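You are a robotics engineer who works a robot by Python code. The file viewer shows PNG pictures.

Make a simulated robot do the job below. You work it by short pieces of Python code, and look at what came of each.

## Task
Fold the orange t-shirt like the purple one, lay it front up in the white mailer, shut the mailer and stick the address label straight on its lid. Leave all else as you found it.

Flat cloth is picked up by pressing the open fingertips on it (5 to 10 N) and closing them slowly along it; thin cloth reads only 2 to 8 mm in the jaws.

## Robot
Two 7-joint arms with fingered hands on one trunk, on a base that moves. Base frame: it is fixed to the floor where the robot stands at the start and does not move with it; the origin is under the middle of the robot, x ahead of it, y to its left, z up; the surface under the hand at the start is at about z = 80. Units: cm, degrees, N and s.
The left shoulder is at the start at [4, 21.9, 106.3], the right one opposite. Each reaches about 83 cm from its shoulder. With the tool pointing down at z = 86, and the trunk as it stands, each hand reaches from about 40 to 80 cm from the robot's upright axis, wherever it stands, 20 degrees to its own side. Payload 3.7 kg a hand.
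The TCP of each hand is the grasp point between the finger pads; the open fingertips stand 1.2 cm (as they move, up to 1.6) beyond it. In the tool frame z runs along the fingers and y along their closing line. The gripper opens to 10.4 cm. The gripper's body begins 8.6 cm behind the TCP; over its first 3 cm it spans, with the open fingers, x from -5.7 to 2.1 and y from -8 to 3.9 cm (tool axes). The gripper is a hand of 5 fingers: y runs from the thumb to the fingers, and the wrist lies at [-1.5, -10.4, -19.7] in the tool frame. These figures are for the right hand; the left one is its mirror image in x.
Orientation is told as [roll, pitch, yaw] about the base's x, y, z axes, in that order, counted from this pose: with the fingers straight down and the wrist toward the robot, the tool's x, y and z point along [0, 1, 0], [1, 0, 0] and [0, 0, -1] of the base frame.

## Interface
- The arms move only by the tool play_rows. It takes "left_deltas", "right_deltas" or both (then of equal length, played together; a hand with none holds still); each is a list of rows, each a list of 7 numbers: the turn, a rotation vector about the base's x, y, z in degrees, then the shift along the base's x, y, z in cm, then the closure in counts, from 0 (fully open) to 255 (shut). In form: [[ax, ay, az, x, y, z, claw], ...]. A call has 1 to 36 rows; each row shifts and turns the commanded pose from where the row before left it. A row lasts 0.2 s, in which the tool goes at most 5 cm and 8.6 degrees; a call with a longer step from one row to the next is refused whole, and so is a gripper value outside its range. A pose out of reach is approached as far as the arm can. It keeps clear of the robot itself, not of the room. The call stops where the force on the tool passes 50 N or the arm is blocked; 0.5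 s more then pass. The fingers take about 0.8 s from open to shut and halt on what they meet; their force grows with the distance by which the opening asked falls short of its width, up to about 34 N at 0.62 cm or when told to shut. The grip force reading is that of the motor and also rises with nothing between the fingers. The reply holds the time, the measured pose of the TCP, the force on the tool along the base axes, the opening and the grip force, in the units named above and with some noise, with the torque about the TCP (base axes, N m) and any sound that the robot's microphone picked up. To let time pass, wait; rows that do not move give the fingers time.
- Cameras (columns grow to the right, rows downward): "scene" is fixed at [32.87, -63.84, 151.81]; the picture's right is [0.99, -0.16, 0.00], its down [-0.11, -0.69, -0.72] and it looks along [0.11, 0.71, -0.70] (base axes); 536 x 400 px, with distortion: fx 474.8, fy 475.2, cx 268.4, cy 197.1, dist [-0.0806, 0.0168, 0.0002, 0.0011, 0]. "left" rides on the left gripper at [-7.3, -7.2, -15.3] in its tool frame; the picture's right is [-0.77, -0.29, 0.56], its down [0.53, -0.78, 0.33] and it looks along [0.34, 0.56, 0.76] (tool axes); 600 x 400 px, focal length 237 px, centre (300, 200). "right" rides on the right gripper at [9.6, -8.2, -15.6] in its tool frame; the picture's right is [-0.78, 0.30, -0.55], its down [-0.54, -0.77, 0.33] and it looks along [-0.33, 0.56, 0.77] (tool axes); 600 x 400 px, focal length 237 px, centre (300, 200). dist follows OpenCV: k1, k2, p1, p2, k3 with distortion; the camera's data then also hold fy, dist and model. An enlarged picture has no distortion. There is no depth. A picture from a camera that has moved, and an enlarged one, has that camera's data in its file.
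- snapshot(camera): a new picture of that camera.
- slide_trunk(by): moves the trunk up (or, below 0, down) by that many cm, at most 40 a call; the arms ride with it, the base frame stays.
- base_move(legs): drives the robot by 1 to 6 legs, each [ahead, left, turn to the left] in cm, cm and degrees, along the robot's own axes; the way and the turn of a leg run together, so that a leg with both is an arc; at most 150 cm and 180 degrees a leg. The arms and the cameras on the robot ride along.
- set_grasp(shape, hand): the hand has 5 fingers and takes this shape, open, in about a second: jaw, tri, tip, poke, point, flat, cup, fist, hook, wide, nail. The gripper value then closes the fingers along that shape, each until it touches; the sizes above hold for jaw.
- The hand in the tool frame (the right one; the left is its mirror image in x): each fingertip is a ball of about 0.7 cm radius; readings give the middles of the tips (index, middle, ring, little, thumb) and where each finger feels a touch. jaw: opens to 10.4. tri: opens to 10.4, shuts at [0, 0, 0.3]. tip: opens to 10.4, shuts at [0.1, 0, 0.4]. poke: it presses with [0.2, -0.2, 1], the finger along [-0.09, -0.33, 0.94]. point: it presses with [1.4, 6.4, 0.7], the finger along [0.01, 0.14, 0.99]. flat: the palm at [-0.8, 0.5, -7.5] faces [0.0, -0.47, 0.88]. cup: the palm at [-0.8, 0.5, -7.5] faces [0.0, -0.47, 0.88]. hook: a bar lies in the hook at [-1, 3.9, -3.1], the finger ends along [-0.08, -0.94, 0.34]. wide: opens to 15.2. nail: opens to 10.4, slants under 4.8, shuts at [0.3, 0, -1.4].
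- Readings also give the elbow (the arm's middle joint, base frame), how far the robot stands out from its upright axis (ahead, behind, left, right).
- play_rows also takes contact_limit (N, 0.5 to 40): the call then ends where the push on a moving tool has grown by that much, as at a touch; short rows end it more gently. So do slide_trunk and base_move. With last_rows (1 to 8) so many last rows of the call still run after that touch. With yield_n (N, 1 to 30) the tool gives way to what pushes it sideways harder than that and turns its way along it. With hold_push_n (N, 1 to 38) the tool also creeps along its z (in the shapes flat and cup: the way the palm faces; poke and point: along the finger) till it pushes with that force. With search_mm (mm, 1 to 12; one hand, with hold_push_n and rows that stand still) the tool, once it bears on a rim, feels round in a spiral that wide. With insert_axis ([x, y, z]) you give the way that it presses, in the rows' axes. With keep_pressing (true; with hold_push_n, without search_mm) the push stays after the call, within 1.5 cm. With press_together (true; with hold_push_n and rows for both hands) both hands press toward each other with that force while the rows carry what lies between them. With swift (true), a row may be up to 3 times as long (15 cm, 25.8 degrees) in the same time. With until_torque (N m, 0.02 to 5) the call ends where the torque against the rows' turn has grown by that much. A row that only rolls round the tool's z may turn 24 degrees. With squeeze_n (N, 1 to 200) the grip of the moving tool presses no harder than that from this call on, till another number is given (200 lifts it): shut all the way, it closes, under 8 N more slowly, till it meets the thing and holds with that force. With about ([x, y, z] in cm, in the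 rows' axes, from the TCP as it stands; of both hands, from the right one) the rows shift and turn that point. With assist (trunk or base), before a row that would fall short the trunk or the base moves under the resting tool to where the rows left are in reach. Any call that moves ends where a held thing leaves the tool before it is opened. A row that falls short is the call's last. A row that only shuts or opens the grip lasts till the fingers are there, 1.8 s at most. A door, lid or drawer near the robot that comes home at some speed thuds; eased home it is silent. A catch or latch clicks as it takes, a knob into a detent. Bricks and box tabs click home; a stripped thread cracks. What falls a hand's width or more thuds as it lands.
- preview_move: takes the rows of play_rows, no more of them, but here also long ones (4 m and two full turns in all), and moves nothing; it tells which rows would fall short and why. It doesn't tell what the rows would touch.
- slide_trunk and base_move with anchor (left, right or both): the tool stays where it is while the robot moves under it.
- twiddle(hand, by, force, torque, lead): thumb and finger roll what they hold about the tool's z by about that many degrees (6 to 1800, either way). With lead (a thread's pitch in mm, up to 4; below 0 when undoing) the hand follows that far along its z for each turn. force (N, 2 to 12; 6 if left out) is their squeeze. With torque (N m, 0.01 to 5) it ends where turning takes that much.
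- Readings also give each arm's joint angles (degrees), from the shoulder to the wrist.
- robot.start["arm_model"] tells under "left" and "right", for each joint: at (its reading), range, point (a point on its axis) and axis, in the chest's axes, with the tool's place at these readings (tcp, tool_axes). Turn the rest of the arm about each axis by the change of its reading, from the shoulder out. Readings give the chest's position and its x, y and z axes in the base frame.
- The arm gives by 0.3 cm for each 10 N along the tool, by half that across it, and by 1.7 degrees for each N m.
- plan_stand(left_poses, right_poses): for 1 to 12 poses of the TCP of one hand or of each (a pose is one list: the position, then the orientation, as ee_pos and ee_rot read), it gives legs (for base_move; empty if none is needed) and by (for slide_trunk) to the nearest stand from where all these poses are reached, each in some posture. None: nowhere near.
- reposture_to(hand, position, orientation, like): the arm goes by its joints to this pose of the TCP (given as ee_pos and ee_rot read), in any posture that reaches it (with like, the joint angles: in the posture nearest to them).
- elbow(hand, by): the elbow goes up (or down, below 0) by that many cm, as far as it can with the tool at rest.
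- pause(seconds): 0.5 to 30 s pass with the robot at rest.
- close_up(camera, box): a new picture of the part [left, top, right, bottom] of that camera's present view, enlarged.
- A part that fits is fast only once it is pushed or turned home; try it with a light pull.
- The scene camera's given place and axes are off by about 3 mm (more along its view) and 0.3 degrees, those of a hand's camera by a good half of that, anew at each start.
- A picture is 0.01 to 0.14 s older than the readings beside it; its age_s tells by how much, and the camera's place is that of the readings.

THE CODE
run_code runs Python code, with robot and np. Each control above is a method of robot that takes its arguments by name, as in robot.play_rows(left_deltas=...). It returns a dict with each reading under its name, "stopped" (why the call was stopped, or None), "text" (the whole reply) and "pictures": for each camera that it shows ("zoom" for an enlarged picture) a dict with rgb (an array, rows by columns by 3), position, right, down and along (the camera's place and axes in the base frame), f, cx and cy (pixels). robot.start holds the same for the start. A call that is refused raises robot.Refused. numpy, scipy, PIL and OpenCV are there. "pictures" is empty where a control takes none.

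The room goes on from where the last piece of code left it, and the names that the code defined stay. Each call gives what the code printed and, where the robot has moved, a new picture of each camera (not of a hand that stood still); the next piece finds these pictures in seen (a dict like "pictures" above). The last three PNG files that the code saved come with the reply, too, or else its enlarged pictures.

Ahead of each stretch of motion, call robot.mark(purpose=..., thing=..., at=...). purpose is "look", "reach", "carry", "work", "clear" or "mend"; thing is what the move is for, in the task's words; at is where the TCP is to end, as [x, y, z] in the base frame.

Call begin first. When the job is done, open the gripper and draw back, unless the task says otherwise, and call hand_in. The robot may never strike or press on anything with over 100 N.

Request:
begin()

```text
The code runs in /workdir/runs/start0.
clock: 0.0
left_ee_pos: [52.21, 15.33, 103.07]
left_ee_rot: [0.1, 0.6, -0.1]
left_force: [0.0, 0.0, 0.0]
left_torque: [0.0, 0.0, 0.0]
left_gripper_width: 10.36
left_grasp_force: 0.1
left_shape: jaw
left_fingertips: [[-0.61, 5.78, 0.28], [1.1, 6.0, 0.44], [2.82, 6.04, -0.04], [4.31, 5.67, -1.95], [0.02, -5.92, 0.23]]
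left_joint angles: [85.5, 33.0, -50.7, 101.8, 58.4, -108.0, 51.6]
left_elbow: [31.51, 37.89, 105.41]
right_ee_pos: [40.08, -13.61, 99.16]
right_ee_rot: [0.3, 0.5, -0.1]
right_force: [0.0, 0.0, 0.0]
right_torque: [0.0, 0.0, 0.0]
right_gripper_width: 10.36
right_grasp_force: 0.0
right_shape: jaw
right_fingertips: [[0.62, 5.72, 0.21], [-1.12, 5.83, 0.42], [-2.77, 5.93, 0.01], [-4.28, 5.72, -1.84], [-0.01, -5.86, 0.22]]
right_joint angles: [136.2, 44.9, -112.0, 130.1, 85.4, -73.8, 84.8]
right_elbow: [21.0, -43.01, 122.92]
trunk travel left (down, up): [-30.0, 17.1]
robot x, y, heading: [0.06, 0.1, 0.2]
stands out: [60.0, 40.0, 46.0, 50.0]
chest position: [0.19, -0.02, 106.22]
chest axes: [[1.0, 0.0, -0.0017], [0.0, 1.0, 0.0001], [0.0017, -0.0001, 1.0]]
at 0 s; pictures: scene, right, left
```

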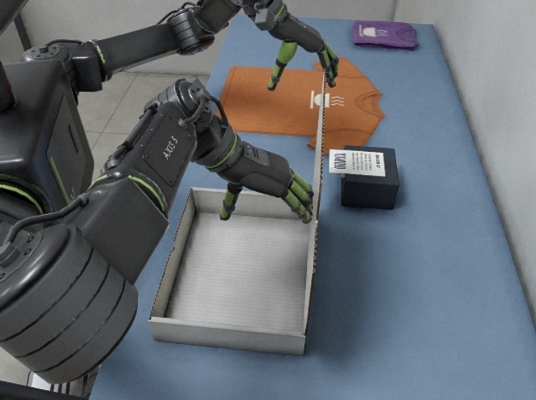

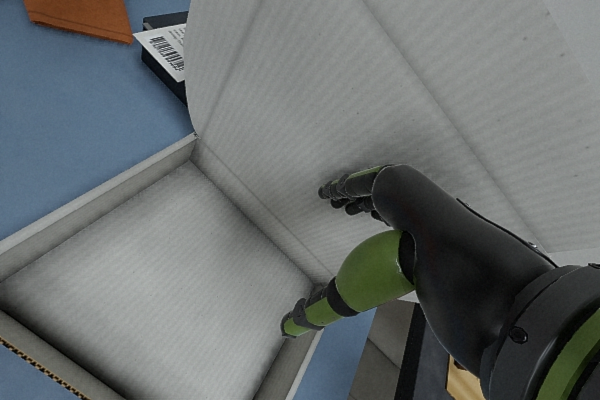

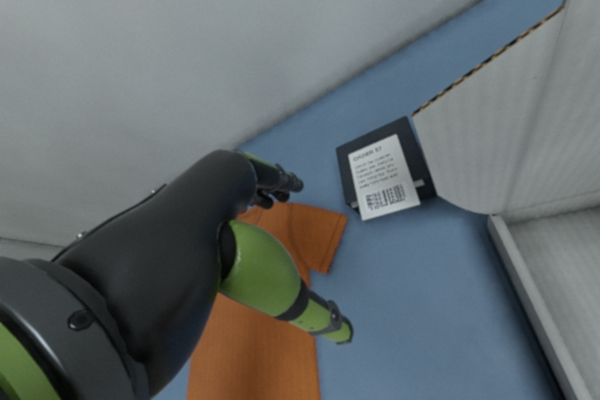

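```python
import numpy as np, cv2
from PIL import Image
print(robot.start.keys())
p=robot.start['pictures']
for k,v in p.items():
    print(k,{a:(b if a!='rgb' else b.shape) for a,b in v.items()})
print(robot.start['arm_model'])
r=robot.close_up(camera='scene',box=[335,5,435,65])
Image.fromarray(r['pictures']['zoom']['rgb']).save('z1.png')
print({a:(b if a!='rgb' else b.shape) for a,b in r['pictures']['zoom'].items()})
r=robot.close_up(camera='scene',box=[200,30,410,185])
Image.fromarray(r['pictures']['zoom']['rgb']).save('z2.png')
r=robot.close_up(camera='scene',box=[120,160,400,380])
Image.fromarray(r['pictures']['zoom']['rgb']).save('z3.png')
```

```text
dict_keys(['stopped', 'text', 'clock', 'left_ee_pos', 'left_ee_rot', 'left_force', 'left_torque', 'left_gripper_width', 'left_grasp_force', 'left_shape', 'left_fingertips', 'left_joint angles', 'left_elbow', 'right_ee_pos', 'right_ee_rot', 'right_force', 'right_torque', 'right_gripper_width', 'right_grasp_force', 'right_shape', 'right_fingertips', 'right_joint angles', 'right_elbow', 'trunk travel left (down, up)', 'robot x, y, heading', 'stands out', 'chest position', 'chest axes', 'pictures', 'arm_model'])
scene {'position': array([ 32.87, -63.84, 151.81]), 'right': array([ 0.9874, -0.1584,  0.    ]), 'down': array([-0.1103, -0.6877, -0.7175]), 'along': array([ 0.1136,  0.7085, -0.6965]), 'f': 474.8, 'cx': 268.4, 'cy': 197.1, 'fy': 475.2, 'dist': array([-0.0806,  0.0168,  0.0002,  0.0011,  0.    ]), 'model': 'radial', 'age_s': 0.102, 'rgb': (400, 536, 3)}
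right {'position': array([ 32.06,  -4.13, 114.89]), 'right': array([ 0.3063, -0.782 ,  0.5428]), 'down': array([-0.7783, -0.534 , -0.3303]), 'along': array([ 0.5481, -0.3213, -0.7723]), 'f': 236.7, 'cx': 300.0, 'cy': 200.0, 'age_s': 0.049, 'rgb': (400, 600, 3)}
left {'position': array([ 45.14,   7.93, 118.35]), 'right': array([-0.296 , -0.7719, -0.5628]), 'down': array([-0.7802,  0.5352, -0.3237]), 'along': array([ 0.551 ,  0.3433, -0.7606]), 'f': 236.7, 'cx': 300.0, 'cy': 200.0, 'age_s': 0.026, 'rgb': (400, 600, 3)}
{'left': {'at': [85.5, 33.02, -50.74, 101.8, 58.44, -108.0, 51.59], 'range': [[-66.0, 170.0], [-23.0, 147.0], [-147.0, 147.0], [2.0, 144.0], [-164.0, 164.0], [-115.0, 115.0], [-172.0, 172.0]], 'point': [[3.83, 15.07, 0.06], [3.83, 21.93, 0.06], [11.78, 27.11, -0.55], [31.28, 37.91, -0.79], [35.81, 31.72, 4.95], [41.56, 16.85, 16.88], [44.84, 16.85, 12.46]], 'axis': [[0.0, -1.0, 0.0001], [0.0768, 0.0001, 0.997], [-0.836, -0.5449, 0.0645], [0.2843, -0.5307, -0.7984], [-0.2885, 0.7469, -0.5991], [-0.6303, -0.6192, -0.4683], [-0.5963, -0.0002, 0.8028]], 'slides': [False, False, False, False, False, False, False], 'tcp': [51.86, 15.36, -2.92], 'tool_axes': [[0.002, 1.0, 0.0017], [1.0, -0.002, -0.0069], [-0.0069, 0.0017, -1.0]]}, 'right': {'at': [136.22, 44.86, -112.04, 130.15, 85.42, -73.81, 84.83], 'range': [[-66.0, 170.0], [-23.0, 147.0], [-147.0, 147.0], [2.0, 144.0], [-164.0, 164.0], [-115.0, 115.0], [-172.0, 172.0]], 'point': [[3.83, -15.05, 0.07], [3.83, -21.9, 0.07], [8.48, -28.61, 4.95], [20.8, -42.96, 16.76], [24.7, -34.23, 16.25], [29.42, -15.17, 12.92], [32.71, -15.15, 8.51]], 'axis': [[0.0, -1.0, 0.0001], [0.7232, -0.0001, -0.6907], [0.4895, -0.7054, 0.5127], [-0.4875, 0.2661, 0.8316], [0.237, 0.957, -0.1673], [0.7987, -0.0939, 0.5943], [0.5972, 0.0032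, -0.8021]], 'slides': [False, False, False, False, False, False, False], 'tcp': [39.75, -13.59, -6.86], 'tool_axes': [[0.0011, 1.0, 0.0048], [1.0, -0.0011, -0.0058], [-0.0058, 0.0048, -1.0]]}}
{'position': array([ 32.87, -63.84, 151.81]), 'right': array([ 0.9874, -0.1584,  0.    ]), 'down': array([-0.1103, -0.6877, -0.7175]), 'along': array([ 0.1136,  0.7085, -0.6965]), 'f': 2468.2, 'cx': -348.7, 'cy': 1053.6, 'age_s': 0.102, 'rgb': (396, 536, 3)}
at 0 s; pictures: z1.png, z2.png, z3.png
```

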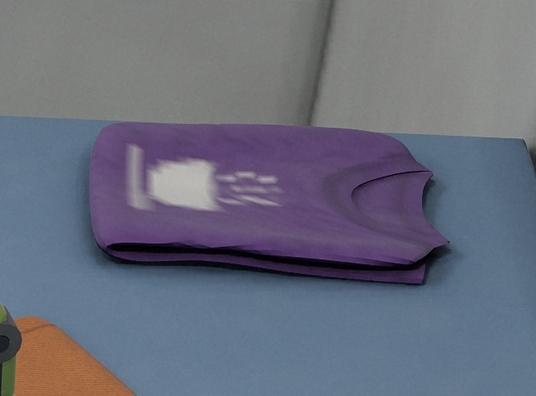

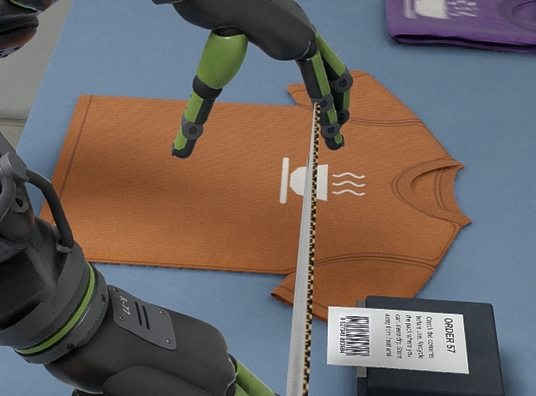

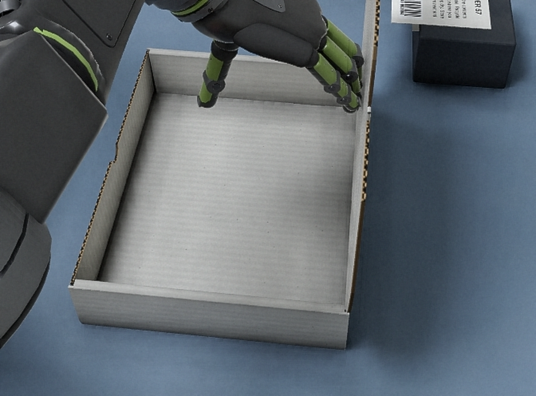

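```python
def proj(cam,P):
    P=np.asarray(P,float); d=P-cam['position']
    x=d@cam['right'];y=d@cam['down'];z=d@cam['along']
    a=x/z;b=y/z
    if 'dist' in cam and cam['dist'] is not None:
        k1,k2,p1,p2,k3=cam['dist'];r2=a*a+b*b
        s=1+k1*r2+k2*r2*r2+k3*r2**3
        a,b=a*s+2*p1*a*b+p2*(r2+2*a*a), b*s+p1*(r2+2*b*b)+2*p2*a*b
    return np.stack([cam['cx']+cam['f']*a, cam['cy']+cam.get('fy',cam['f'])*b],-1)
def ray(cam,u,v):
    a=(u-cam['cx'])/cam['f'];b=(v-cam['cy'])/cam.get('fy',cam['f'])
    if 'dist' in cam and cam['dist'] is not None:
        pts=cv2.undistortPoints(np.array([[[u,v]]],float),np.array([[cam['f'],0,cam['cx']],[0,cam['fy'],cam['cy']],[0,0,1]]),np.array(cam['dist']))
        a,b=pts[0,0]
    d=a*cam['right']+b*cam['down']+cam['along']
    return d/np.linalg.norm(d)
def bp(cam,u,v,z=80):
    d=ray(cam,u,v);t=(z-cam['position'][2])/d[2]
    return cam['position']+t*d
def tri(obs):
    A=np.zeros((3,3));b=np.zeros(3)
    for cam,u,v in obs:
        d=ray(cam,u,v);M=np.eye(3)-np.outer(d,d);A+=M;b+=M@cam['position']
    P=np.linalg.solve(A,b)
    return P,[float(np.linalg.norm(np.cross(P-c['position'],ray(c,u,v)))) for c,u,v in obs]
def ortho(cam,x0,x1,y0,y1,z=80,s=10,grid=5,fn=None):
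    # image: up = +x, left = +y
    xs=np.arange(x1,x0,-1/s);ys=np.arange(y1,y0,-1/s)
    X,Y=np.meshgrid(xs,ys,indexing='ij')
    P=np.stack([X,Y,np.full_like(X,z)],-1)
    uv=proj(cam,P).astype(np.float32)
    bad=((P-cam['position'])@cam['along'])<=0
    uv[bad]=-10
    im=cv2.remap(np.ascontiguousarray(cam['rgb']),uv[...,0],uv[...,1],cv2.INTER_CUBIC)
    if grid:
        ov=im.copy()
        for x in np.arange(np.ceil(x0/grid)*grid,x1,grid):
            r=int(round((x1-x)*s));cv2.line(ov,(0,r),(im.shape[1],r),(255,255,0),1)
        for y in np.arange(np.ceil(y0/grid)*grid,y1,grid):
            c=int(round((y1-y)*s));cv2.line(ov,(c,0),(c,im.shape[0]),(255,255,0),1)
        im=cv2.addWeighted(im,0.75,ov,0.25,0)
        for x in np.arange(np.ceil(x0/grid)*grid,x1,grid):
            r=int(round((x1-x)*s));cv2.putText(im,'%g'%x,(2,r-2),0,0.4,(255,255,0),1)
        for y in np.arange(np.ceil(y0/grid)*grid,y1,grid):
            c=int(round((y1-y)*s));cv2.putText(im,'%g'%y,(c+2,12),0,0.4,(255,255,0),1)
    if fn: Image.fromarray(im).save(fn)
    return im
def zoom(cam,box,fn=None):
    r=robot.close_up(camera=cam,box=[int(b) for b in box]);z=r['pictures']['zoom']
    if fn: Image.fromarray(z['rgb']).save(fn)
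    return z
S0=p['scene'];L0=p['left'];R0=p['right']
ortho(S0,15,110,-50,110,s=6,fn='o1.png')
zs=zoom('scene',[205,40,405,170]);ortho(zs,20,90,10,70,s=12,fn='o2.png')
zp=zoom('scene',[335,5,435,65]);ortho(zp,75,115,60,100,z=81,s=16,fn='o3.png')
```

```text
at 0 s; pictures: o1.png, o2.png, o3.png
```

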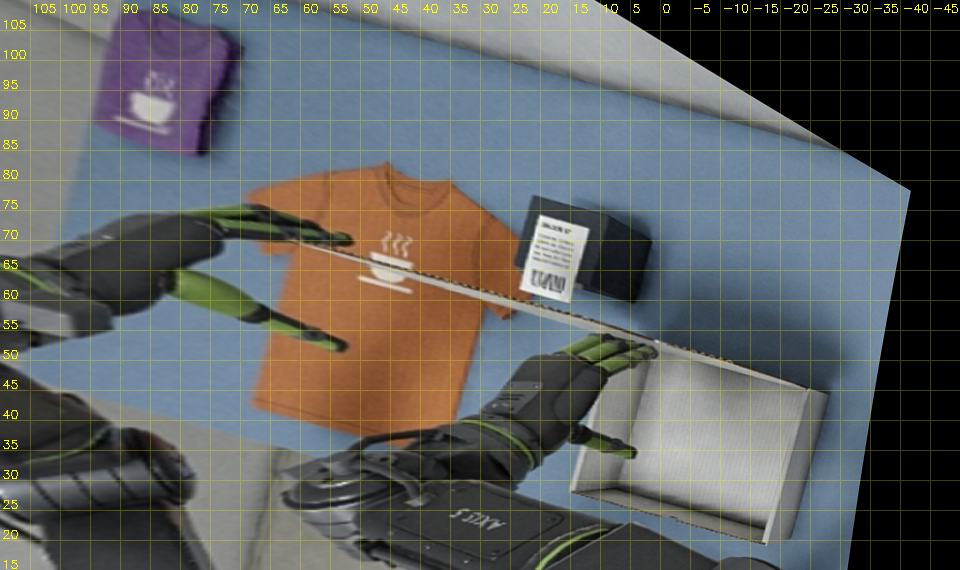

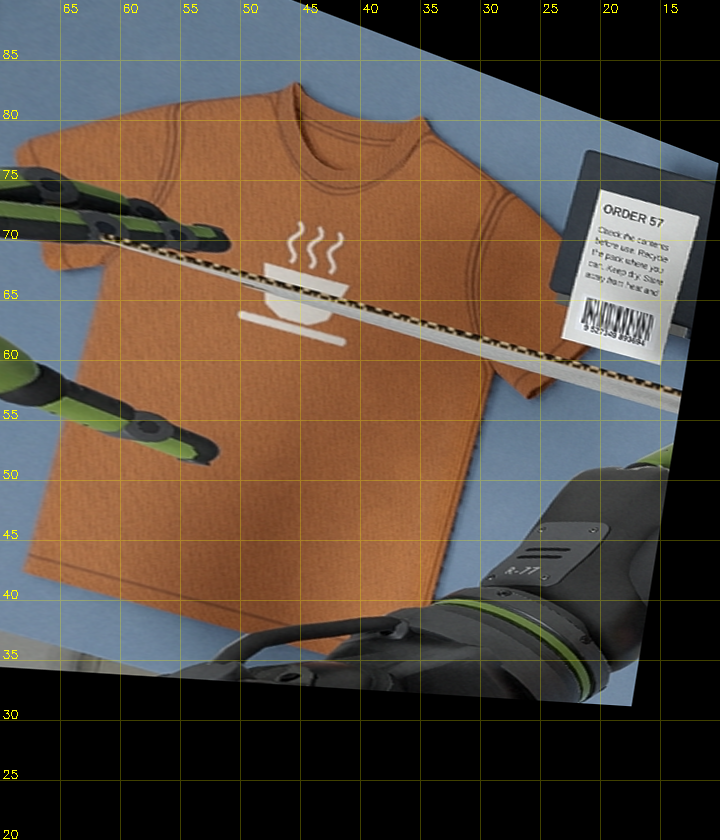

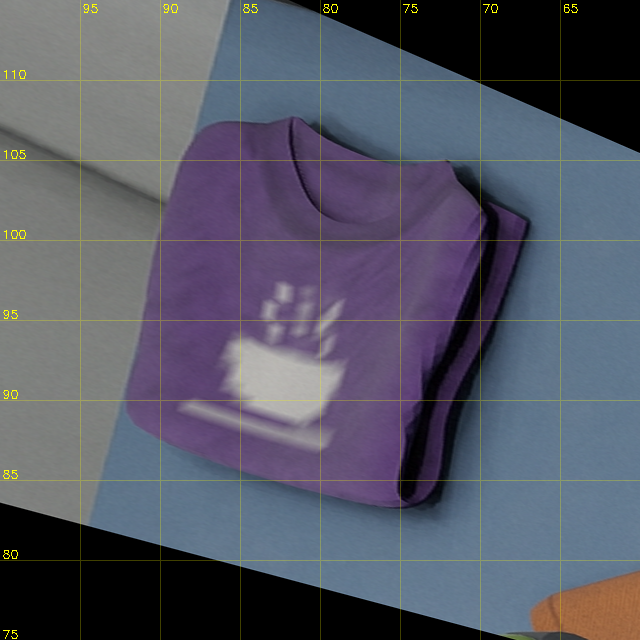

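```python
zl1=zoom('left',[320,0,600,260],'z1.png')
zl2=zoom('left',[325,110,455,230],'z2.png')
zs3=zoom('scene',[310,130,410,220],'z3.png')
```

```text
at 0 s; pictures: z1.png, z2.png, z3.png
```

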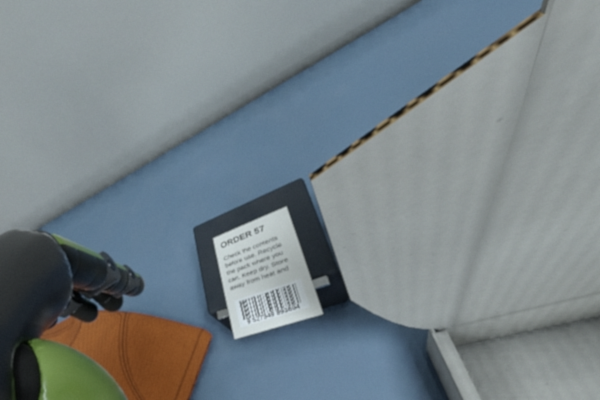

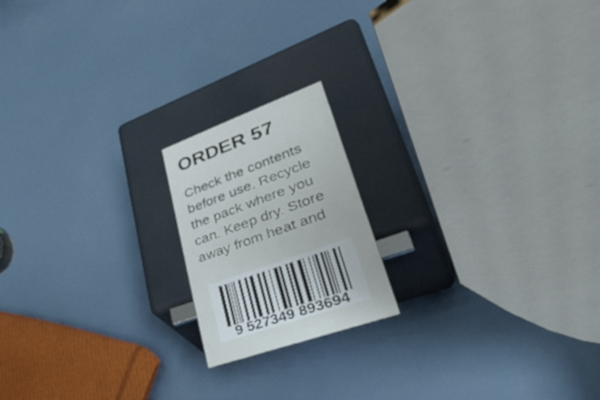

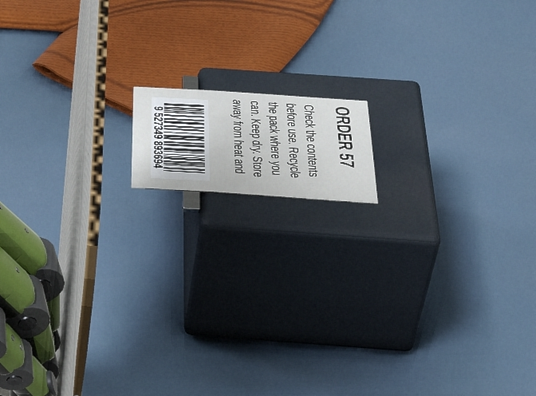

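```python
zs4=zoom('scene',[270,55,370,215],'z1.png')
zs5=zoom('scene',[270,200,370,365],'z2.png')
zr1=zoom('right',[100,0,340,180],'z3.png')
```

```text
at 0 s; pictures: z1.png, z2.png, z3.png
```

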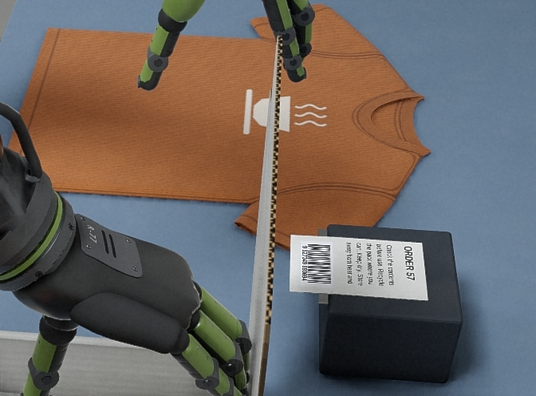

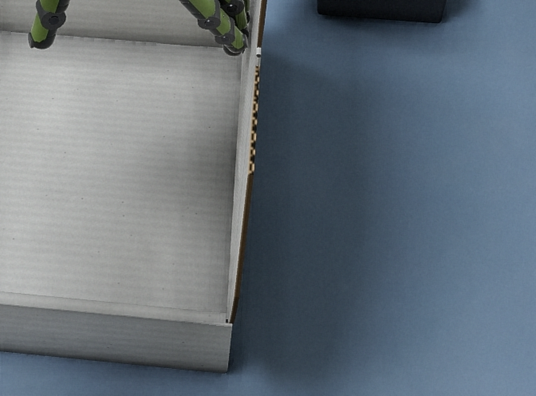

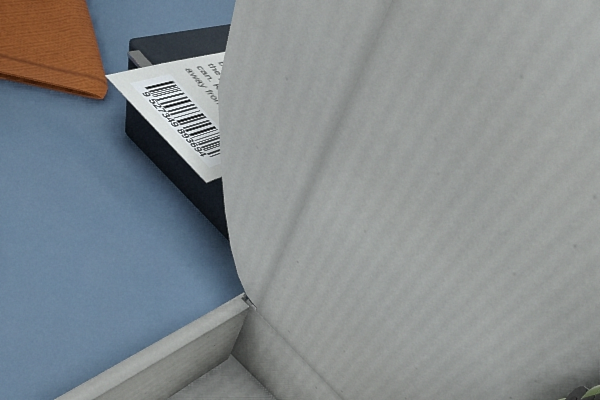

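```python
zb=zoom('scene',[120,160,400,380])
np.set_printoptions(precision=2,suppress=True)
print('box bottom near-front',bp(zb,81,322,80),'bottom near-back',bp(zb,346,348,80))
print('floor far-front',bp(zb,157,93,80.3))
for z in (85,86,86.5,87):
    print(z,'top nf',bp(zb,69,286,z),'top nb',bp(zb,349,314,z),'top ff',bp(zb,148,49,z))
# label corners
for a,b in [((134,87),(208,367)),((131,188),(400,313)),((378,204),(321,81)),((367,100),(162,149))]:
    print('label',tri([(zs3,*a),(zl2,*b)]))
print('label r',tri([(zs3,134,87),(zr1,106,75)]),tri([(zs3,131,188),(zr1,206,182)]))
print('disp top', tri([(zs3,418,82),(zl2,119,128)]),tri([(zs3,440,241),(zl2,356,19)]))
print('sleeve corner',tri([(zs3,33,64),(L0,328,274)]))
print('hinge left',tri([(zl1,434,330),(zr1,247,296)]))
```

```text
box bottom near-front [ 20.44 -21.72  80.  ] bottom near-back [ 44.35 -28.18  80.  ]
floor far-front [29.    6.74 80.3 ]
85 top nf [ 20.19 -20.89  85.  ] top nb [ 44.49 -27.6   85.  ] top ff [28.59  9.44 85.  ]
86 top nf [ 20.38 -21.53  86.  ] top nb [ 44.31 -28.14  86.  ] top ff [28.65  8.35 86.  ]
86.5 top nf [ 20.48 -21.85  86.5 ] top nb [ 44.22 -28.41  86.5 ] top ff [28.68  7.8  86.5 ]
87 top nf [ 20.57 -22.17  87.  ] top nb [ 44.14 -28.68  87.  ] top ff [28.71  7.25 87.  ]
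label (array([58.71, 14.05, 87.48]), [0.15218149279091267, 0.1521814927909219])
label (array([56.71,  6.77, 87.41]), [0.14042262675181671, 0.1404226267517993])
label (array([67.75,  3.83, 87.31]), [0.2388442942096552, 0.23884429420967204])
label (array([69.7 , 11.11, 87.47]), [0.24300930909585183, 0.2430093090958655])
label r (array([58.91, 14.44, 86.95]), [0.2424405008411053, 0.24244050084113952]) (array([56.82,  7.02, 86.97]), [0.2461458333054978, 0.24614583330548462])
disp top (array([72.85, 12.46, 87.07]), [0.3099124646103427, 0.30991246461035027]) (array([69.76,  1.12, 87.05]), [0.33148676872277244, 0.3314867687227857])
sleeve corner (array([56.29, 24.82, 80.98]), [0.19009526293578843, 0.19009526293580117])
hinge left (array([52.06,  1.34, 85.89]), [0.026970535920788498, 0.026970535920780137])
at 0 s; pictures: 013_zoom.png
```

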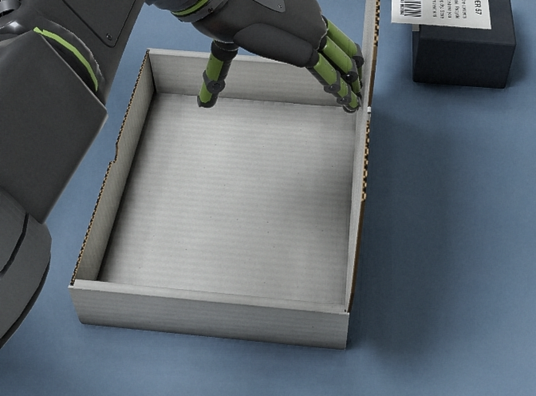

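```python
TH=np.radians(-15.1)
U=np.array([np.cos(TH),np.sin(TH),0]);V=np.array([-np.sin(TH),np.cos(TH),0]);W=np.array([0,0,1.])
RT=np.stack([U,V,W],1)  # table->base
def t2b(p): return np.asarray(p,float)@RT.T
def b2t(p): return np.asarray(p,float)@RT
def rect(cam,O,A,B,a0,a1,b0,b1,s=10,grid=5,fn=None):
    # plane O + a*A + b*B (table frame); image up=+a, left=+b
    xs=np.arange(a1,a0,-1/s);ys=np.arange(b1,b0,-1/s)
    X,Y=np.meshgrid(xs,ys,indexing='ij')
    P=t2b(np.asarray(O,float)+X[...,None]*np.asarray(A,float)+Y[...,None]*np.asarray(B,float))
    uv=proj(cam,P).astype(np.float32)
    bad=((P-cam['position'])@cam['along'])<=0
    uv[bad]=-10
    im=cv2.remap(np.ascontiguousarray(cam['rgb']),uv[...,0],uv[...,1],cv2.INTER_CUBIC)
    if grid:
        ov=im.copy()
        for x in np.arange(np.ceil(a0/grid)*grid,a1,grid):
            r=int(round((a1-x)*s));cv2.line(ov,(0,r),(im.shape[1],r),(255,255,0),1)
        for y in np.arange(np.ceil(b0/grid)*grid,b1,grid):
            c=int(round((b1-y)*s));cv2.line(ov,(c,0),(c,im.shape[0]),(255,255,0),1)
        im=cv2.addWeighted(im,0.78,ov,0.22,0)
        for x in np.arange(np.ceil(a0/grid)*grid,a1,grid):
            r=int(round((a1-x)*s));cv2.putText(im,'%g'%x,(2,r-2),0,0.4,(255,255,0),1)
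        for y in np.arange(np.ceil(b0/grid)*grid,b1,grid):
            c=int(round((b1-y)*s));cv2.putText(im,'%g'%y,(c+2,12),0,0.4,(255,255,0),1)
    if fn: Image.fromarray(im).save(fn)
    return im
def top(cam,u0,u1,v0,v1,z=80,s=10,grid=5,fn=None):
    return rect(cam,[0,0,z],[1,0,0],[0,1,0],u0,u1,v0,v1,s,grid,fn)
def bpt(cam,u,v,z=80): return b2t(bp(cam,u,v,z))
def trit(obs):
    P,e=tri(obs);return b2t(P),np.round(e,2)
print('wing top outer L', trit([(zl1,311,179),(zs4,279,38)]))
a=rect(L0,[50.2,0,0],[0,0,1],[0,1,0],78,122,-25,25,s=10)
b=rect(R0,[50.2,0,0],[0,0,1],[0,1,0],78,122,-25,25,s=10)
im=np.hstack([a,b]);Image.fromarray(im).save('o1.png')
top(S0,10,100,-30,125,s=6.5,fn='o2.png')
top(zs,15,75,28,90,z=80.5,s=13,fn='o3.png')
```

```text
wing top outer L (array([ 49.24,  19.6 , 110.69]), array([1.4, 1.4]))
at 0 s; pictures: o1.png, o2.png, o3.png
```

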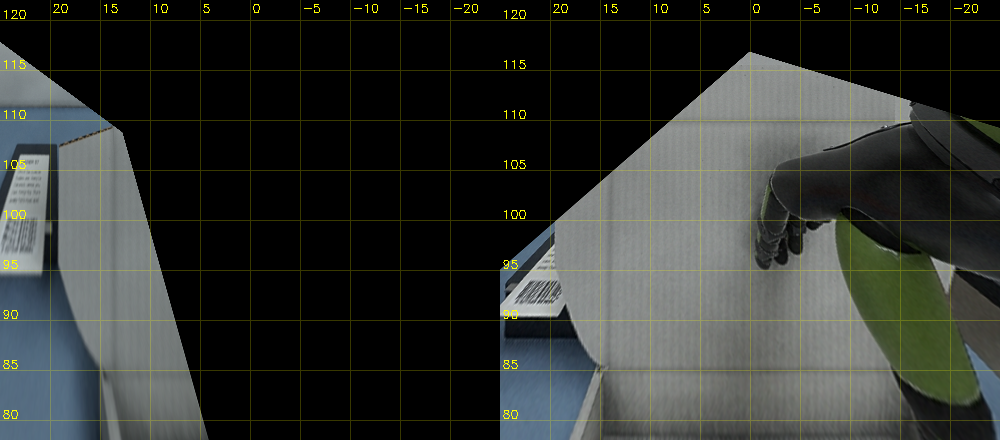

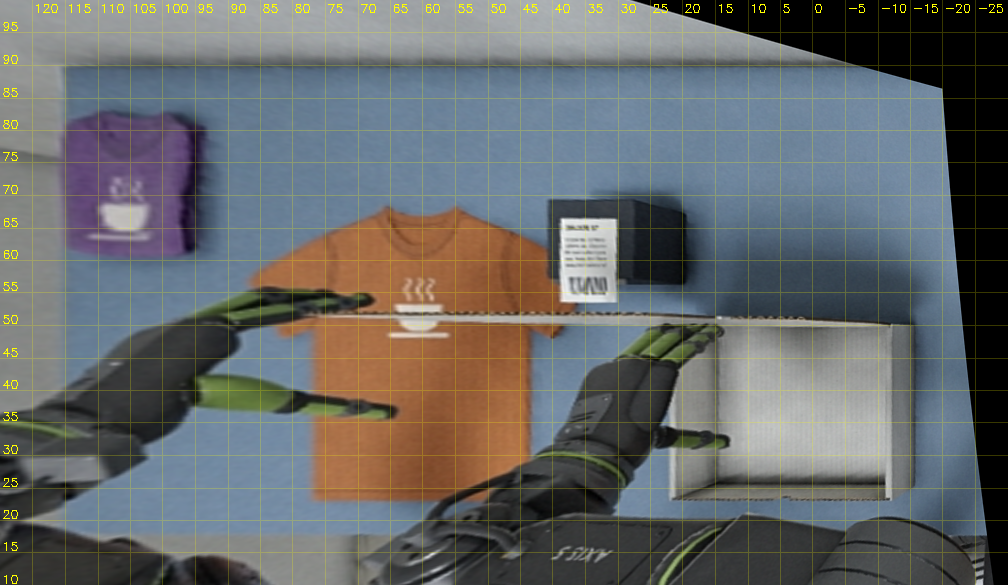

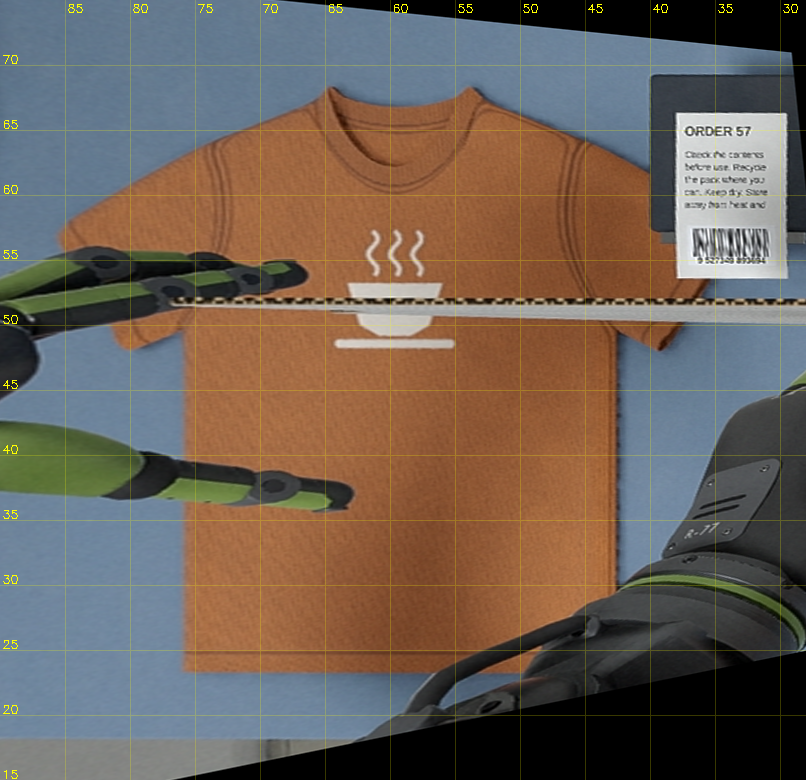

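```python
za=zoom('scene',[345,8,425,58],'z1.png')
zb2=zoom('scene',[300,110,390,177],'z2.png')
zr2=zoom('right',[40,0,160,80],'z3.png')
```

```text
at 0 s; pictures: z1.png, z2.png, z3.png
```

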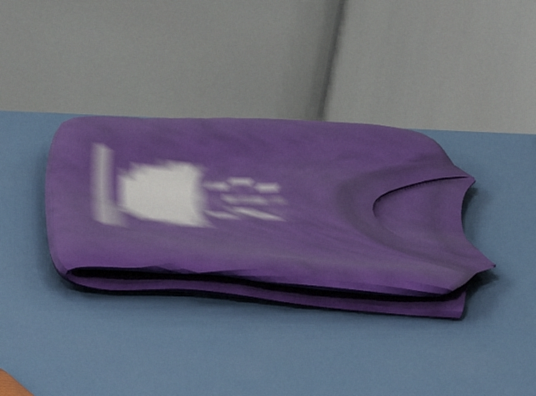

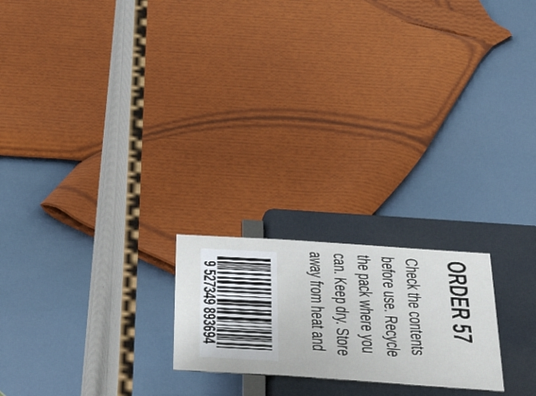

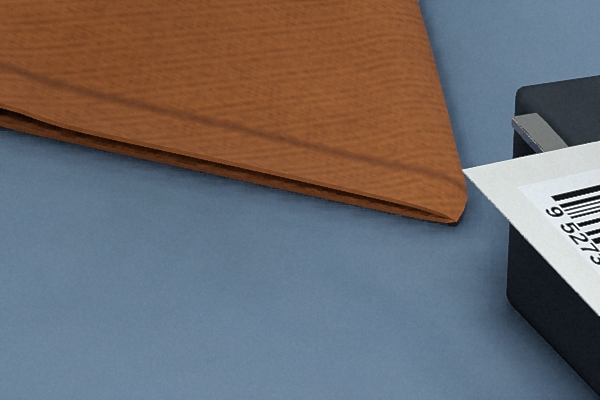

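```python
from scipy.spatial.transform import Rotation as Rot, Slerp
RZ0=np.array([[0,1,0],[1,0,0],[0,0,-1.]]).T
def rpy2R(rpy): return Rot.from_euler('xyz',rpy,degrees=True)
last=robot.start
cmd={h:dict(p=np.array(last[h+'_ee_pos'],float),R=rpy2R(last[h+'_ee_rot']),g=0) for h in('left','right')}
def mkrow(p0,R0_,p1,R1,g):
    return list(map(float,(R1*R0_.inv()).as_rotvec(degrees=True)))+list(map(float,np.array(p1)-p0))+[float(g)]
def prev_base(L=None,R=None):
    kw={}
    for h,ps in(('left',L),('right',R)):
        if ps is None: continue
        p0=cmd[h]['p'].copy();R0_=cmd[h]['R'];rows=[]
        for q in ps:
            R1=rpy2R(q[3:6]);rows.append(mkrow(p0,R0_,q[:3],R1,0));p0=np.array(q[:3],float);R0_=R1
        kw[h+'_deltas']=rows
    r=robot.preview_move(**kw);return r
# robot-frame test of tandem left fold: left hand far (hem), right near (sleeve)
r=prev_base(L=[[74,12,90,0,0,-10],[74,12,81,0,0,-10],[74,4,89,0,0,-10],[74,-3,82,0,0,-10]],
            R=[[43,15,90,0,0,60],[43,20,81,0,0,70],[43,4,97,0,0,60],[43,-12,82,0,0,45]])
print(r['text']);print(r.keys())
r=prev_base(R=[[74,2,90,0,0,10],[74,2,81,0,0,10],[74,-5,89,0,0,10],[74,-13,82,0,0,10]],
            L=[[43,11,90,0,0,-45],[43,11,81,0,0,-45],[43,-5,97,0,0,-60],[43,-21,82,0,0,-70]])
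print(r['text'])
```

```text
left hand would fall short: row 3, 4 (row 3: the arm is stretched; short by 2.0 cm and 0.0 degrees; no clear posture reaches the last pose from here; it does with the base 10.0 cm ahead and 0.0 to the left; it does with the tool turned by [-5.0, -30.0, 0.0] degrees about the base axes; with assist the robot looks for a place from which the rows are in reach)
left fingertips at the last pose, as now bent (base frame): [[79.5, -4.6, 81.8], [79.9, -2.9, 81.7], [80.3, -1.3, 82.1], [80.2, 0.3, 84.0], [68.1, -2.0, 81.9]]
right fingertips at the last pose, as now bent (base frame): [[46.6, -7.5, 81.8], [47.8, -8.6, 81.7], [49.0, -9.8, 82.1], [50.0, -11.0, 84.0], [38.7, -16.2, 81.9]]
dict_keys(['stopped', 'text', 'left hand would fall short', 'left fingertips at the last pose, as now bent (base frame)', 'right fingertips at the last pose, as now bent (base frame)', 'pictures'])
right hand would fall short: row 1, 2, 3 (row 1: the arm is stretched; short by 2.4 cm and 1.0 degrees; another posture of the arm reaches the last pose; with assist the robot looks for a place from which the rows are in reach)
left fingertips at the last pose, as now bent (base frame): [[44.3, -26.6, 81.8], [45.9, -26.1, 81.7], [47.6, -25.7, 82.1], [48.9, -24.9, 84.0], [40.9, -15.4, 81.9]]
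right fingertips at the last pose, as now bent (base frame): [[79.5, -11.4, 81.8], [79.9, -13.0, 81.7], [80.2, -14.7, 82.1], [80.3, -16.2, 84.0], [68.1, -14.0, 81.9]]
at 0 s; pictures: scene
```

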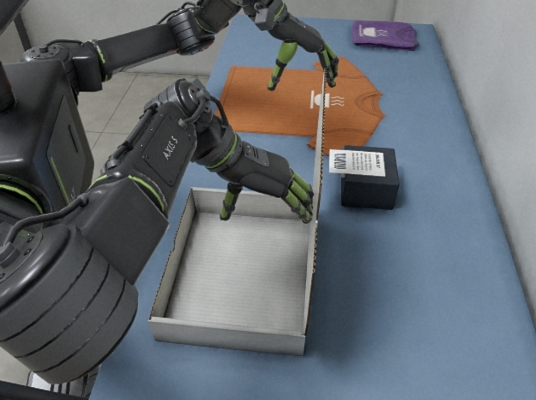

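```python
def pv(**k):
    r=prev_base(**k);print('\n'.join(l for l in r['text'].split('\n') if 'fingertips' not in l));print('--')
pv(L=[[69,14,90,0,0,-10],[69,14,81,0,0,-10],[69,7,89,0,0,-10],[69,0,82,0,0,-10]],
   R=[[38,15,90,0,0,60],[38,22,81,0,0,75],[38,6,97,0,0,60],[38,-10,82,0,0,45]])
pv(L=[[55,0,90,0,0,0]],R=[[55,0,90,0,0,0]])
AM=robot.start['arm_model']
def fk(h,q,chest=np.array([0.19,0,106.22])):
    m=AM[h];Rr=np.eye(3);t=np.zeros(3);pts=[]
    for i in range(7):
        p0=np.array(m['point'][i]);pts.append(Rr@p0+t+chest)
        Ri=Rot.from_rotvec(np.array(m['axis'][i])/np.linalg.norm(m['axis'][i])*np.radians(q[i]-m['at'][i])).as_matrix()
        t=t+Rr@(p0-Ri@p0);Rr=Rr@Ri
    tcp=Rr@np.array(m['tcp'])+t+chest
    ax=Rr@np.array(m['tool_axes']).T
    return tcp,ax,np.array(pts)
from scipy.optimize import least_squares
def ik(h,p,R,q0=None,chest=np.array([0.19,0,106.22]),w=0.02):
    m=AM[h];q0=np.array(m['at'] if q0 is None else q0,float);rg=np.array(m['range'])
    Rt=R.as_matrix()@RZ0
    def f(q):
        t,ax,_=fk(h,q,chest)
        return np.r_[t-p,Rot.from_matrix(ax@Rt.T).as_rotvec(degrees=True)*0.3,w*(q-q0)]
    s=least_squares(f,np.clip(q0,rg[:,0]+1,rg[:,1]-1),bounds=(rg[:,0],rg[:,1]))
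    e=f(s.x);return s.x,np.linalg.norm(e[:3]),np.linalg.norm(e[3:6])/0.3
for h,P in(('left',[69,14,81,0,0,-10]),('left',[69,0,81,0,0,-10]),('right',[38,22,81,0,0,75]),('right',[38,-10,81,0,0,45])):
    q,e1,e2=ik(h,np.array(P[:3]),rpy2R(P[3:]),w=0.003);t,ax,pts=fk(h,q)
    print(h,P,q.round(0),round(e1,2),round(e2,2),'elbow',pts[3],'wrist',pts[5])
```

```text
every row is in reach
--
left hand would fall short: row 1 (row 1: the arm would meet the other arm; short by 3.3 cm and 0.0 degrees; another posture of the arm reaches the last pose; with assist the robot looks for a place from which the rows are in reach)
right hand would fall short: row 1 (row 1: the arm would meet the other arm; short by 3.3 cm and 0.0 degrees; another posture of the arm reaches the last pose; with assist the robot looks for a place from which the rows are in reach)
--
left [69, 14, 81, 0, 0, -10] [ 71.  19. -61.  57.  48. -64.  23.] 0.0 0.01 elbow [33.17 30.86 97.33] wrist [ 58.97  17.29 100.73]
left [69, 0, 81, 0, 0, -10] [ 75.  -0. -66.  43.  43. -63.  32.] 0.01 0.01 elbow [34.92 20.04 99.13] wrist [ 58.97   3.3  100.72]
right [38, 22, 81, 0, 0, 75] [  97.   -7. -108.   87.   83.  -37.   26.] 0.0 0.02 elbow [ 35.12 -16.36 109.76] wrist [ 36.73  11.52 100.73]
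right [38, -10, 81, 0, 0, 45] [ 110.   48. -126.  132.   52.  -40.   57.] 0.0 0.01 elbow [ 25.44 -44.46 112.79] wrist [ 31.67 -18.44 100.73]
at 0 s; pictures: scene
```

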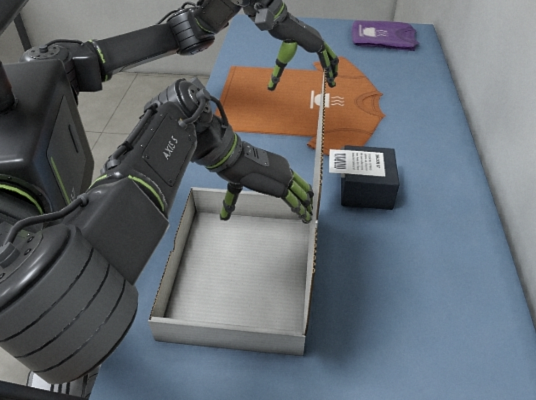

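```python
def mir(ps): return [[p[0],-p[1],p[2],-p[3],p[4],-p[5]] for p in ps]
for endx,pit,yaw in ((32,0,45),(32,0,75),(35,0,45),(38,-15,30),(42,-30,0),(45,-40,0)):
    Rp=[[69,-15,90,0,0,0],[69,-15,81,0,0,0],[70,-15,100,0,-25,0],[77,-15,124,0,-55,0],[65,-15,113,0,-40,yaw/4],[50,-15,98,0,-25,yaw/2],[endx,-15,82,0,pit,yaw]]
    print(endx,pit,yaw);pv(L=mir(Rp),R=Rp)
pv(L=[[69,16,90,0,0,-10],[69,16,81,0,0,-10],[69,8,89,0,0,-10],[69,1,82,0,0,-10]],
   R=[[38,15,90,0,0,60],[38,24,81,0,0,75],[38,8,97,0,0,60],[38,-8,82,0,0,45]])
```

```text
32 0 45
left hand would fall short: row 7 (row 7: joint 4 at its end (1 is at the shoulder); short by 2.5 cm and 3.0 degrees; the last pose is in reach with the trunk moved by 5.0 cm; with assist the robot looks for a place from which the rows are in reach)
right hand would fall short: row 7 (row 7: joint 4 at its end (1 is at the shoulder); short by 2.5 cm and 3.0 degrees; the last pose is in reach with the trunk moved by 5.0 cm; with assist the robot looks for a place from which the rows are in reach)
--
32 0 75
every row is in reach
--
35 0 45
every row is in reach
--
38 -15 30
every row is in reach
--
42 -30 0
every row is in reach
--
45 -40 0
every row is in reach
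--
every row is in reach
--
at 0 s; pictures: scene
```

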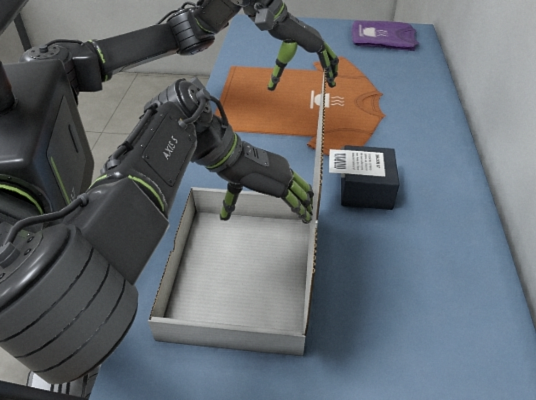

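```python
for px,tx,endx,pit,yaw in ((72,81,38,-30,0),(73,84,36,-15,0),(74,86,39,-45,0),(75,80,37,-30,15)):
    Rp=[[px,-15,90,0,0,0],[px,-15,81,0,0,0],[px,-15,100,0,-25,0],[tx,-15,122,0,-65,0],[65,-15,110,0,-50,yaw/4],[50,-15,95,0,-40,yaw/2],[endx,-15,82,0,pit,yaw]]
    print(px,tx,endx,pit,yaw);r=prev_base(L=mir(Rp),R=Rp);print([l for l in r['text'].split('\n') if 'fingertips' not in l and not l.startswith('left')])
```

```text
72 81 38 -30 0
['right hand would fall short: row 7 (row 7: joint 4 at its end (1 is at the shoulder); short by 10.7 cm and 6.0 degrees; the last pose is in reach with the trunk moved by 5.0 cm; with assist the robot looks for a place from which the rows are in reach)']
73 84 36 -15 0
['right hand would fall short: row 7 (row 7: joint 4 at its end (1 is at the shoulder); short by 12.0 cm and 15.0 degrees; the last pose is in reach with the trunk moved by 10.0 cm; with assist the robot looks for a place from which the rows are in reach)']
74 86 39 -45 0
['right hand would fall short: row 4, 7 (row 4: the arm is stretched; short by 0.7 cm and 1.0 degrees; another posture of the arm reaches the last pose; with assist the robot looks for a place from which the rows are in reach)']
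75 80 37 -30 15
['right hand would fall short: row 7 (row 7: joint 4 at its end (1 is at the shoulder); short by 12.1 cm and 8.0 degrees; the last pose is in reach with the trunk moved by 5.0 cm; with assist the robot looks for a place from which the rows are in reach)']
at 0 s; pictures: scene
```

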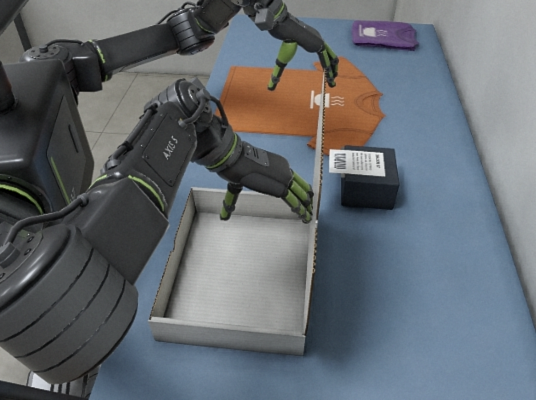

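```python
def upd(r):
    global last
    last=r;return r
def basepose(r=None):
    x,y,h=(r or last)['robot x, y, heading'];t=b2t([x,y,0]);return t[0],t[1],h-np.degrees(TH)
def leg_to(u,v,hd=0):
    x,y,h=last['robot x, y, heading'];tb=t2b([u,v,0]);d=np.array([tb[0]-x,tb[1]-y])
    turn=hd+np.degrees(TH)-h;a=np.radians(h+turn/2)
    k=np.sinc(np.radians(turn)/2/np.pi)
    return [float((d[0]*np.cos(a)+d[1]*np.sin(a))/k),float((-d[0]*np.sin(a)+d[1]*np.cos(a))/k),float(turn)]
RTr=Rot.from_matrix(RT)
def st(r=None,hs=('left','right')):
    r=r or last
    print('t',r['clock'],'stopped',r['stopped'],'base',np.round(basepose(r),1),'chest z',r['chest position'][2])
    for h in hs:
        print(h,'pos',b2t(r[h+'_ee_pos']),'rpy',(RTr.inv()*rpy2R(r[h+'_ee_rot'])).as_euler('xyz',degrees=True).round(1),'F',b2t(r[h+'_force']).round(1),'w',r[h+'_gripper_width'],'gf',r[h+'_grasp_force'],'q',np.round(r[h+'_joint angles']).astype(int))
    ex=[l for l in r['text'].split('\n') if any(k in l for k in('touch','sound','short','heard','feel','felt','slip','push'))]
    for l in ex: print('  >',l)
lg=leg_to(-6.5,59.3);print(lg)
robot.mark(purpose='reach',thing='orange t-shirt',at=list(map(float,t2b([62,74,81]))))
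r=upd(robot.base_move(legs=[lg]));print(r['text']);st()
```

```text
[1.409604038405028, 59.70781175492541, -15.299999999999999]
clock: 3.5
left_ee_pos: [64.09, 57.82, 103.1]
left_ee_rot: [0.2, 0.6, -16.6]
left_force: [-0.4, 0.2, 0.3]
left_torque: [-0.02, -0.03, 0.0]
left_gripper_width: 10.36
left_grasp_force: 0.0
left_shape: jaw
left_fingertips: [[-0.61, 5.78, 0.28], [1.1, 6.0, 0.44], [2.82, 6.04, -0.04], [4.31, 5.67, -1.95], [0.02, -5.92, 0.23]]
left_joint angles: [85.5, 33.0, -50.7, 101.7, 58.5, -108.0, 51.6]
left_elbow: [50.71, 85.39, 105.4]
right_ee_pos: [44.3, 33.5, 99.18]
right_ee_rot: [0.4, 0.6, -16.5]
right_force: [0.0, 0.0, -0.1]
right_torque: [-0.01, -0.03, -0.01]
right_gripper_width: 10.36
right_grasp_force: 0.0
right_shape: jaw
right_fingertips: [[0.62, 5.72, 0.21], [-1.12, 5.83, 0.42], [-2.77, 5.93, 0.01], [-4.28, 5.72, -1.84], [-0.01, -5.86, 0.22]]
right_joint angles: [136.2, 44.9, -112.0, 130.1, 85.5, -73.8, 84.8]
right_elbow: [17.71, 10.81, 122.89]
trunk travel left (down, up): [-30.0, 17.1]
robot x, y, heading: [9.91, 57.64, -16.2]
stands out: [60.0, 40.0, 46.0, 50.0]
chest position: [9.85, 57.84, 106.24]
chest axes: [[0.9591, -0.2831, -0.0014], [0.2831, 0.9591, 0.0013], [0.0009, -0.0016, 1.0]]
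t 3.5 stopped None base [-5.4 58.2 -1.1] chest z 106.24
left pos [ 46.81  72.52 103.1 ] rpy [ 0.2  0.6 -1.5] F [-0.4  0.1  0.3] w 10.36 gf 0.0 q [  86   33  -51  102   58 -108   52]
right pos [34.04 43.88 99.18] rpy [ 0.4  0.6 -1.4] F [ 0.   0.  -0.1] w 10.36 gf 0.0 q [ 136   45 -112  130   86  -74   85]
at 4 s; pictures: scene, right, left
```

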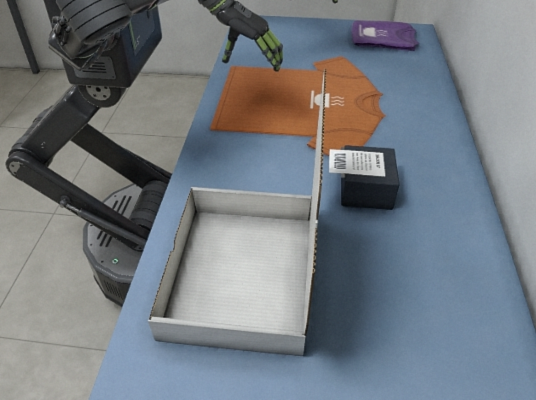

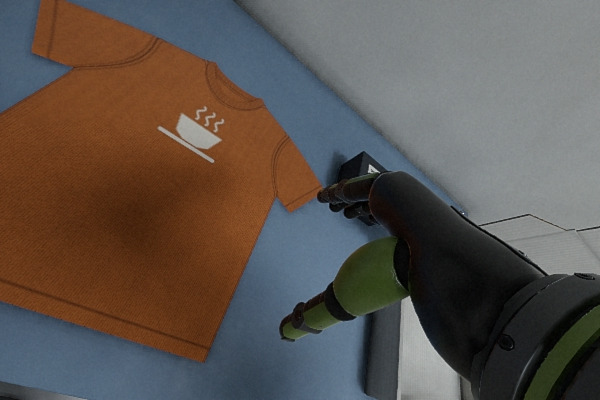

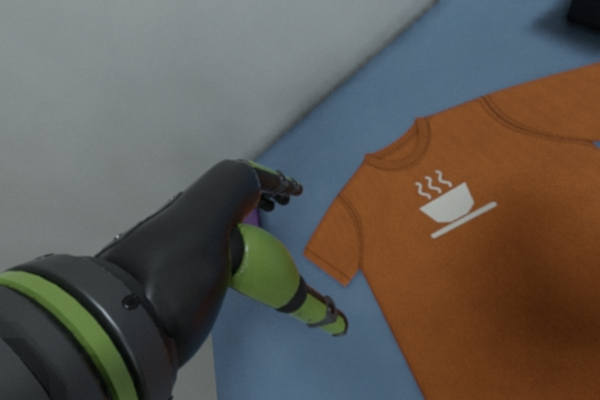

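```python
S1=seen['scene'];L1=seen['left'];R1=seen['right']
zs=zoom('scene',[200,40,400,170])
a=top(zs,18,74,28,90,z=80.4,s=8);b=top(L1,18,74,28,90,z=80.4,s=8);c=top(R1,18,74,28,90,z=80.4,s=8)
Image.fromarray(np.hstack([a,b,c])).save('o1.png')
print('saucer L',trit([(L1,432,236),(R1,159,128)]),'saucer R',trit([(L1,496,203),(R1,213,162)]))
print('collar L',trit([(L1,366,154),(R1,206,60)]),'collar R',trit([(L1,418,117),(R1,261,99)]))
print('sleeve L tip',trit([(L1,304,251),(R1,31,53)]),trit([(L1,345,287),(R1,31,53)]))
zq=zoom('scene',[300,55,350,100],'z1.png')
zr=zoom('right',[460,195,600,300],'z2.png')
```

```text
saucer L (array([48.55, 64.3 , 79.34]), array([0.1, 0.1])) saucer R (array([48.32, 55.18, 79.69]), array([0.13, 0.13]))
collar L (array([66.3 , 65.67, 80.88]), array([0.93, 0.93])) collar R (array([67.43, 54.39, 80.01]), array([0.27, 0.27]))
sleeve L tip (array([ 69.83, 103.46,  47.26]), array([3.01, 3.01])) (array([47.88, 80.53, 79.37]), array([0.09, 0.09]))
at 4 s; pictures: o1.png, z1.png, z2.png
```

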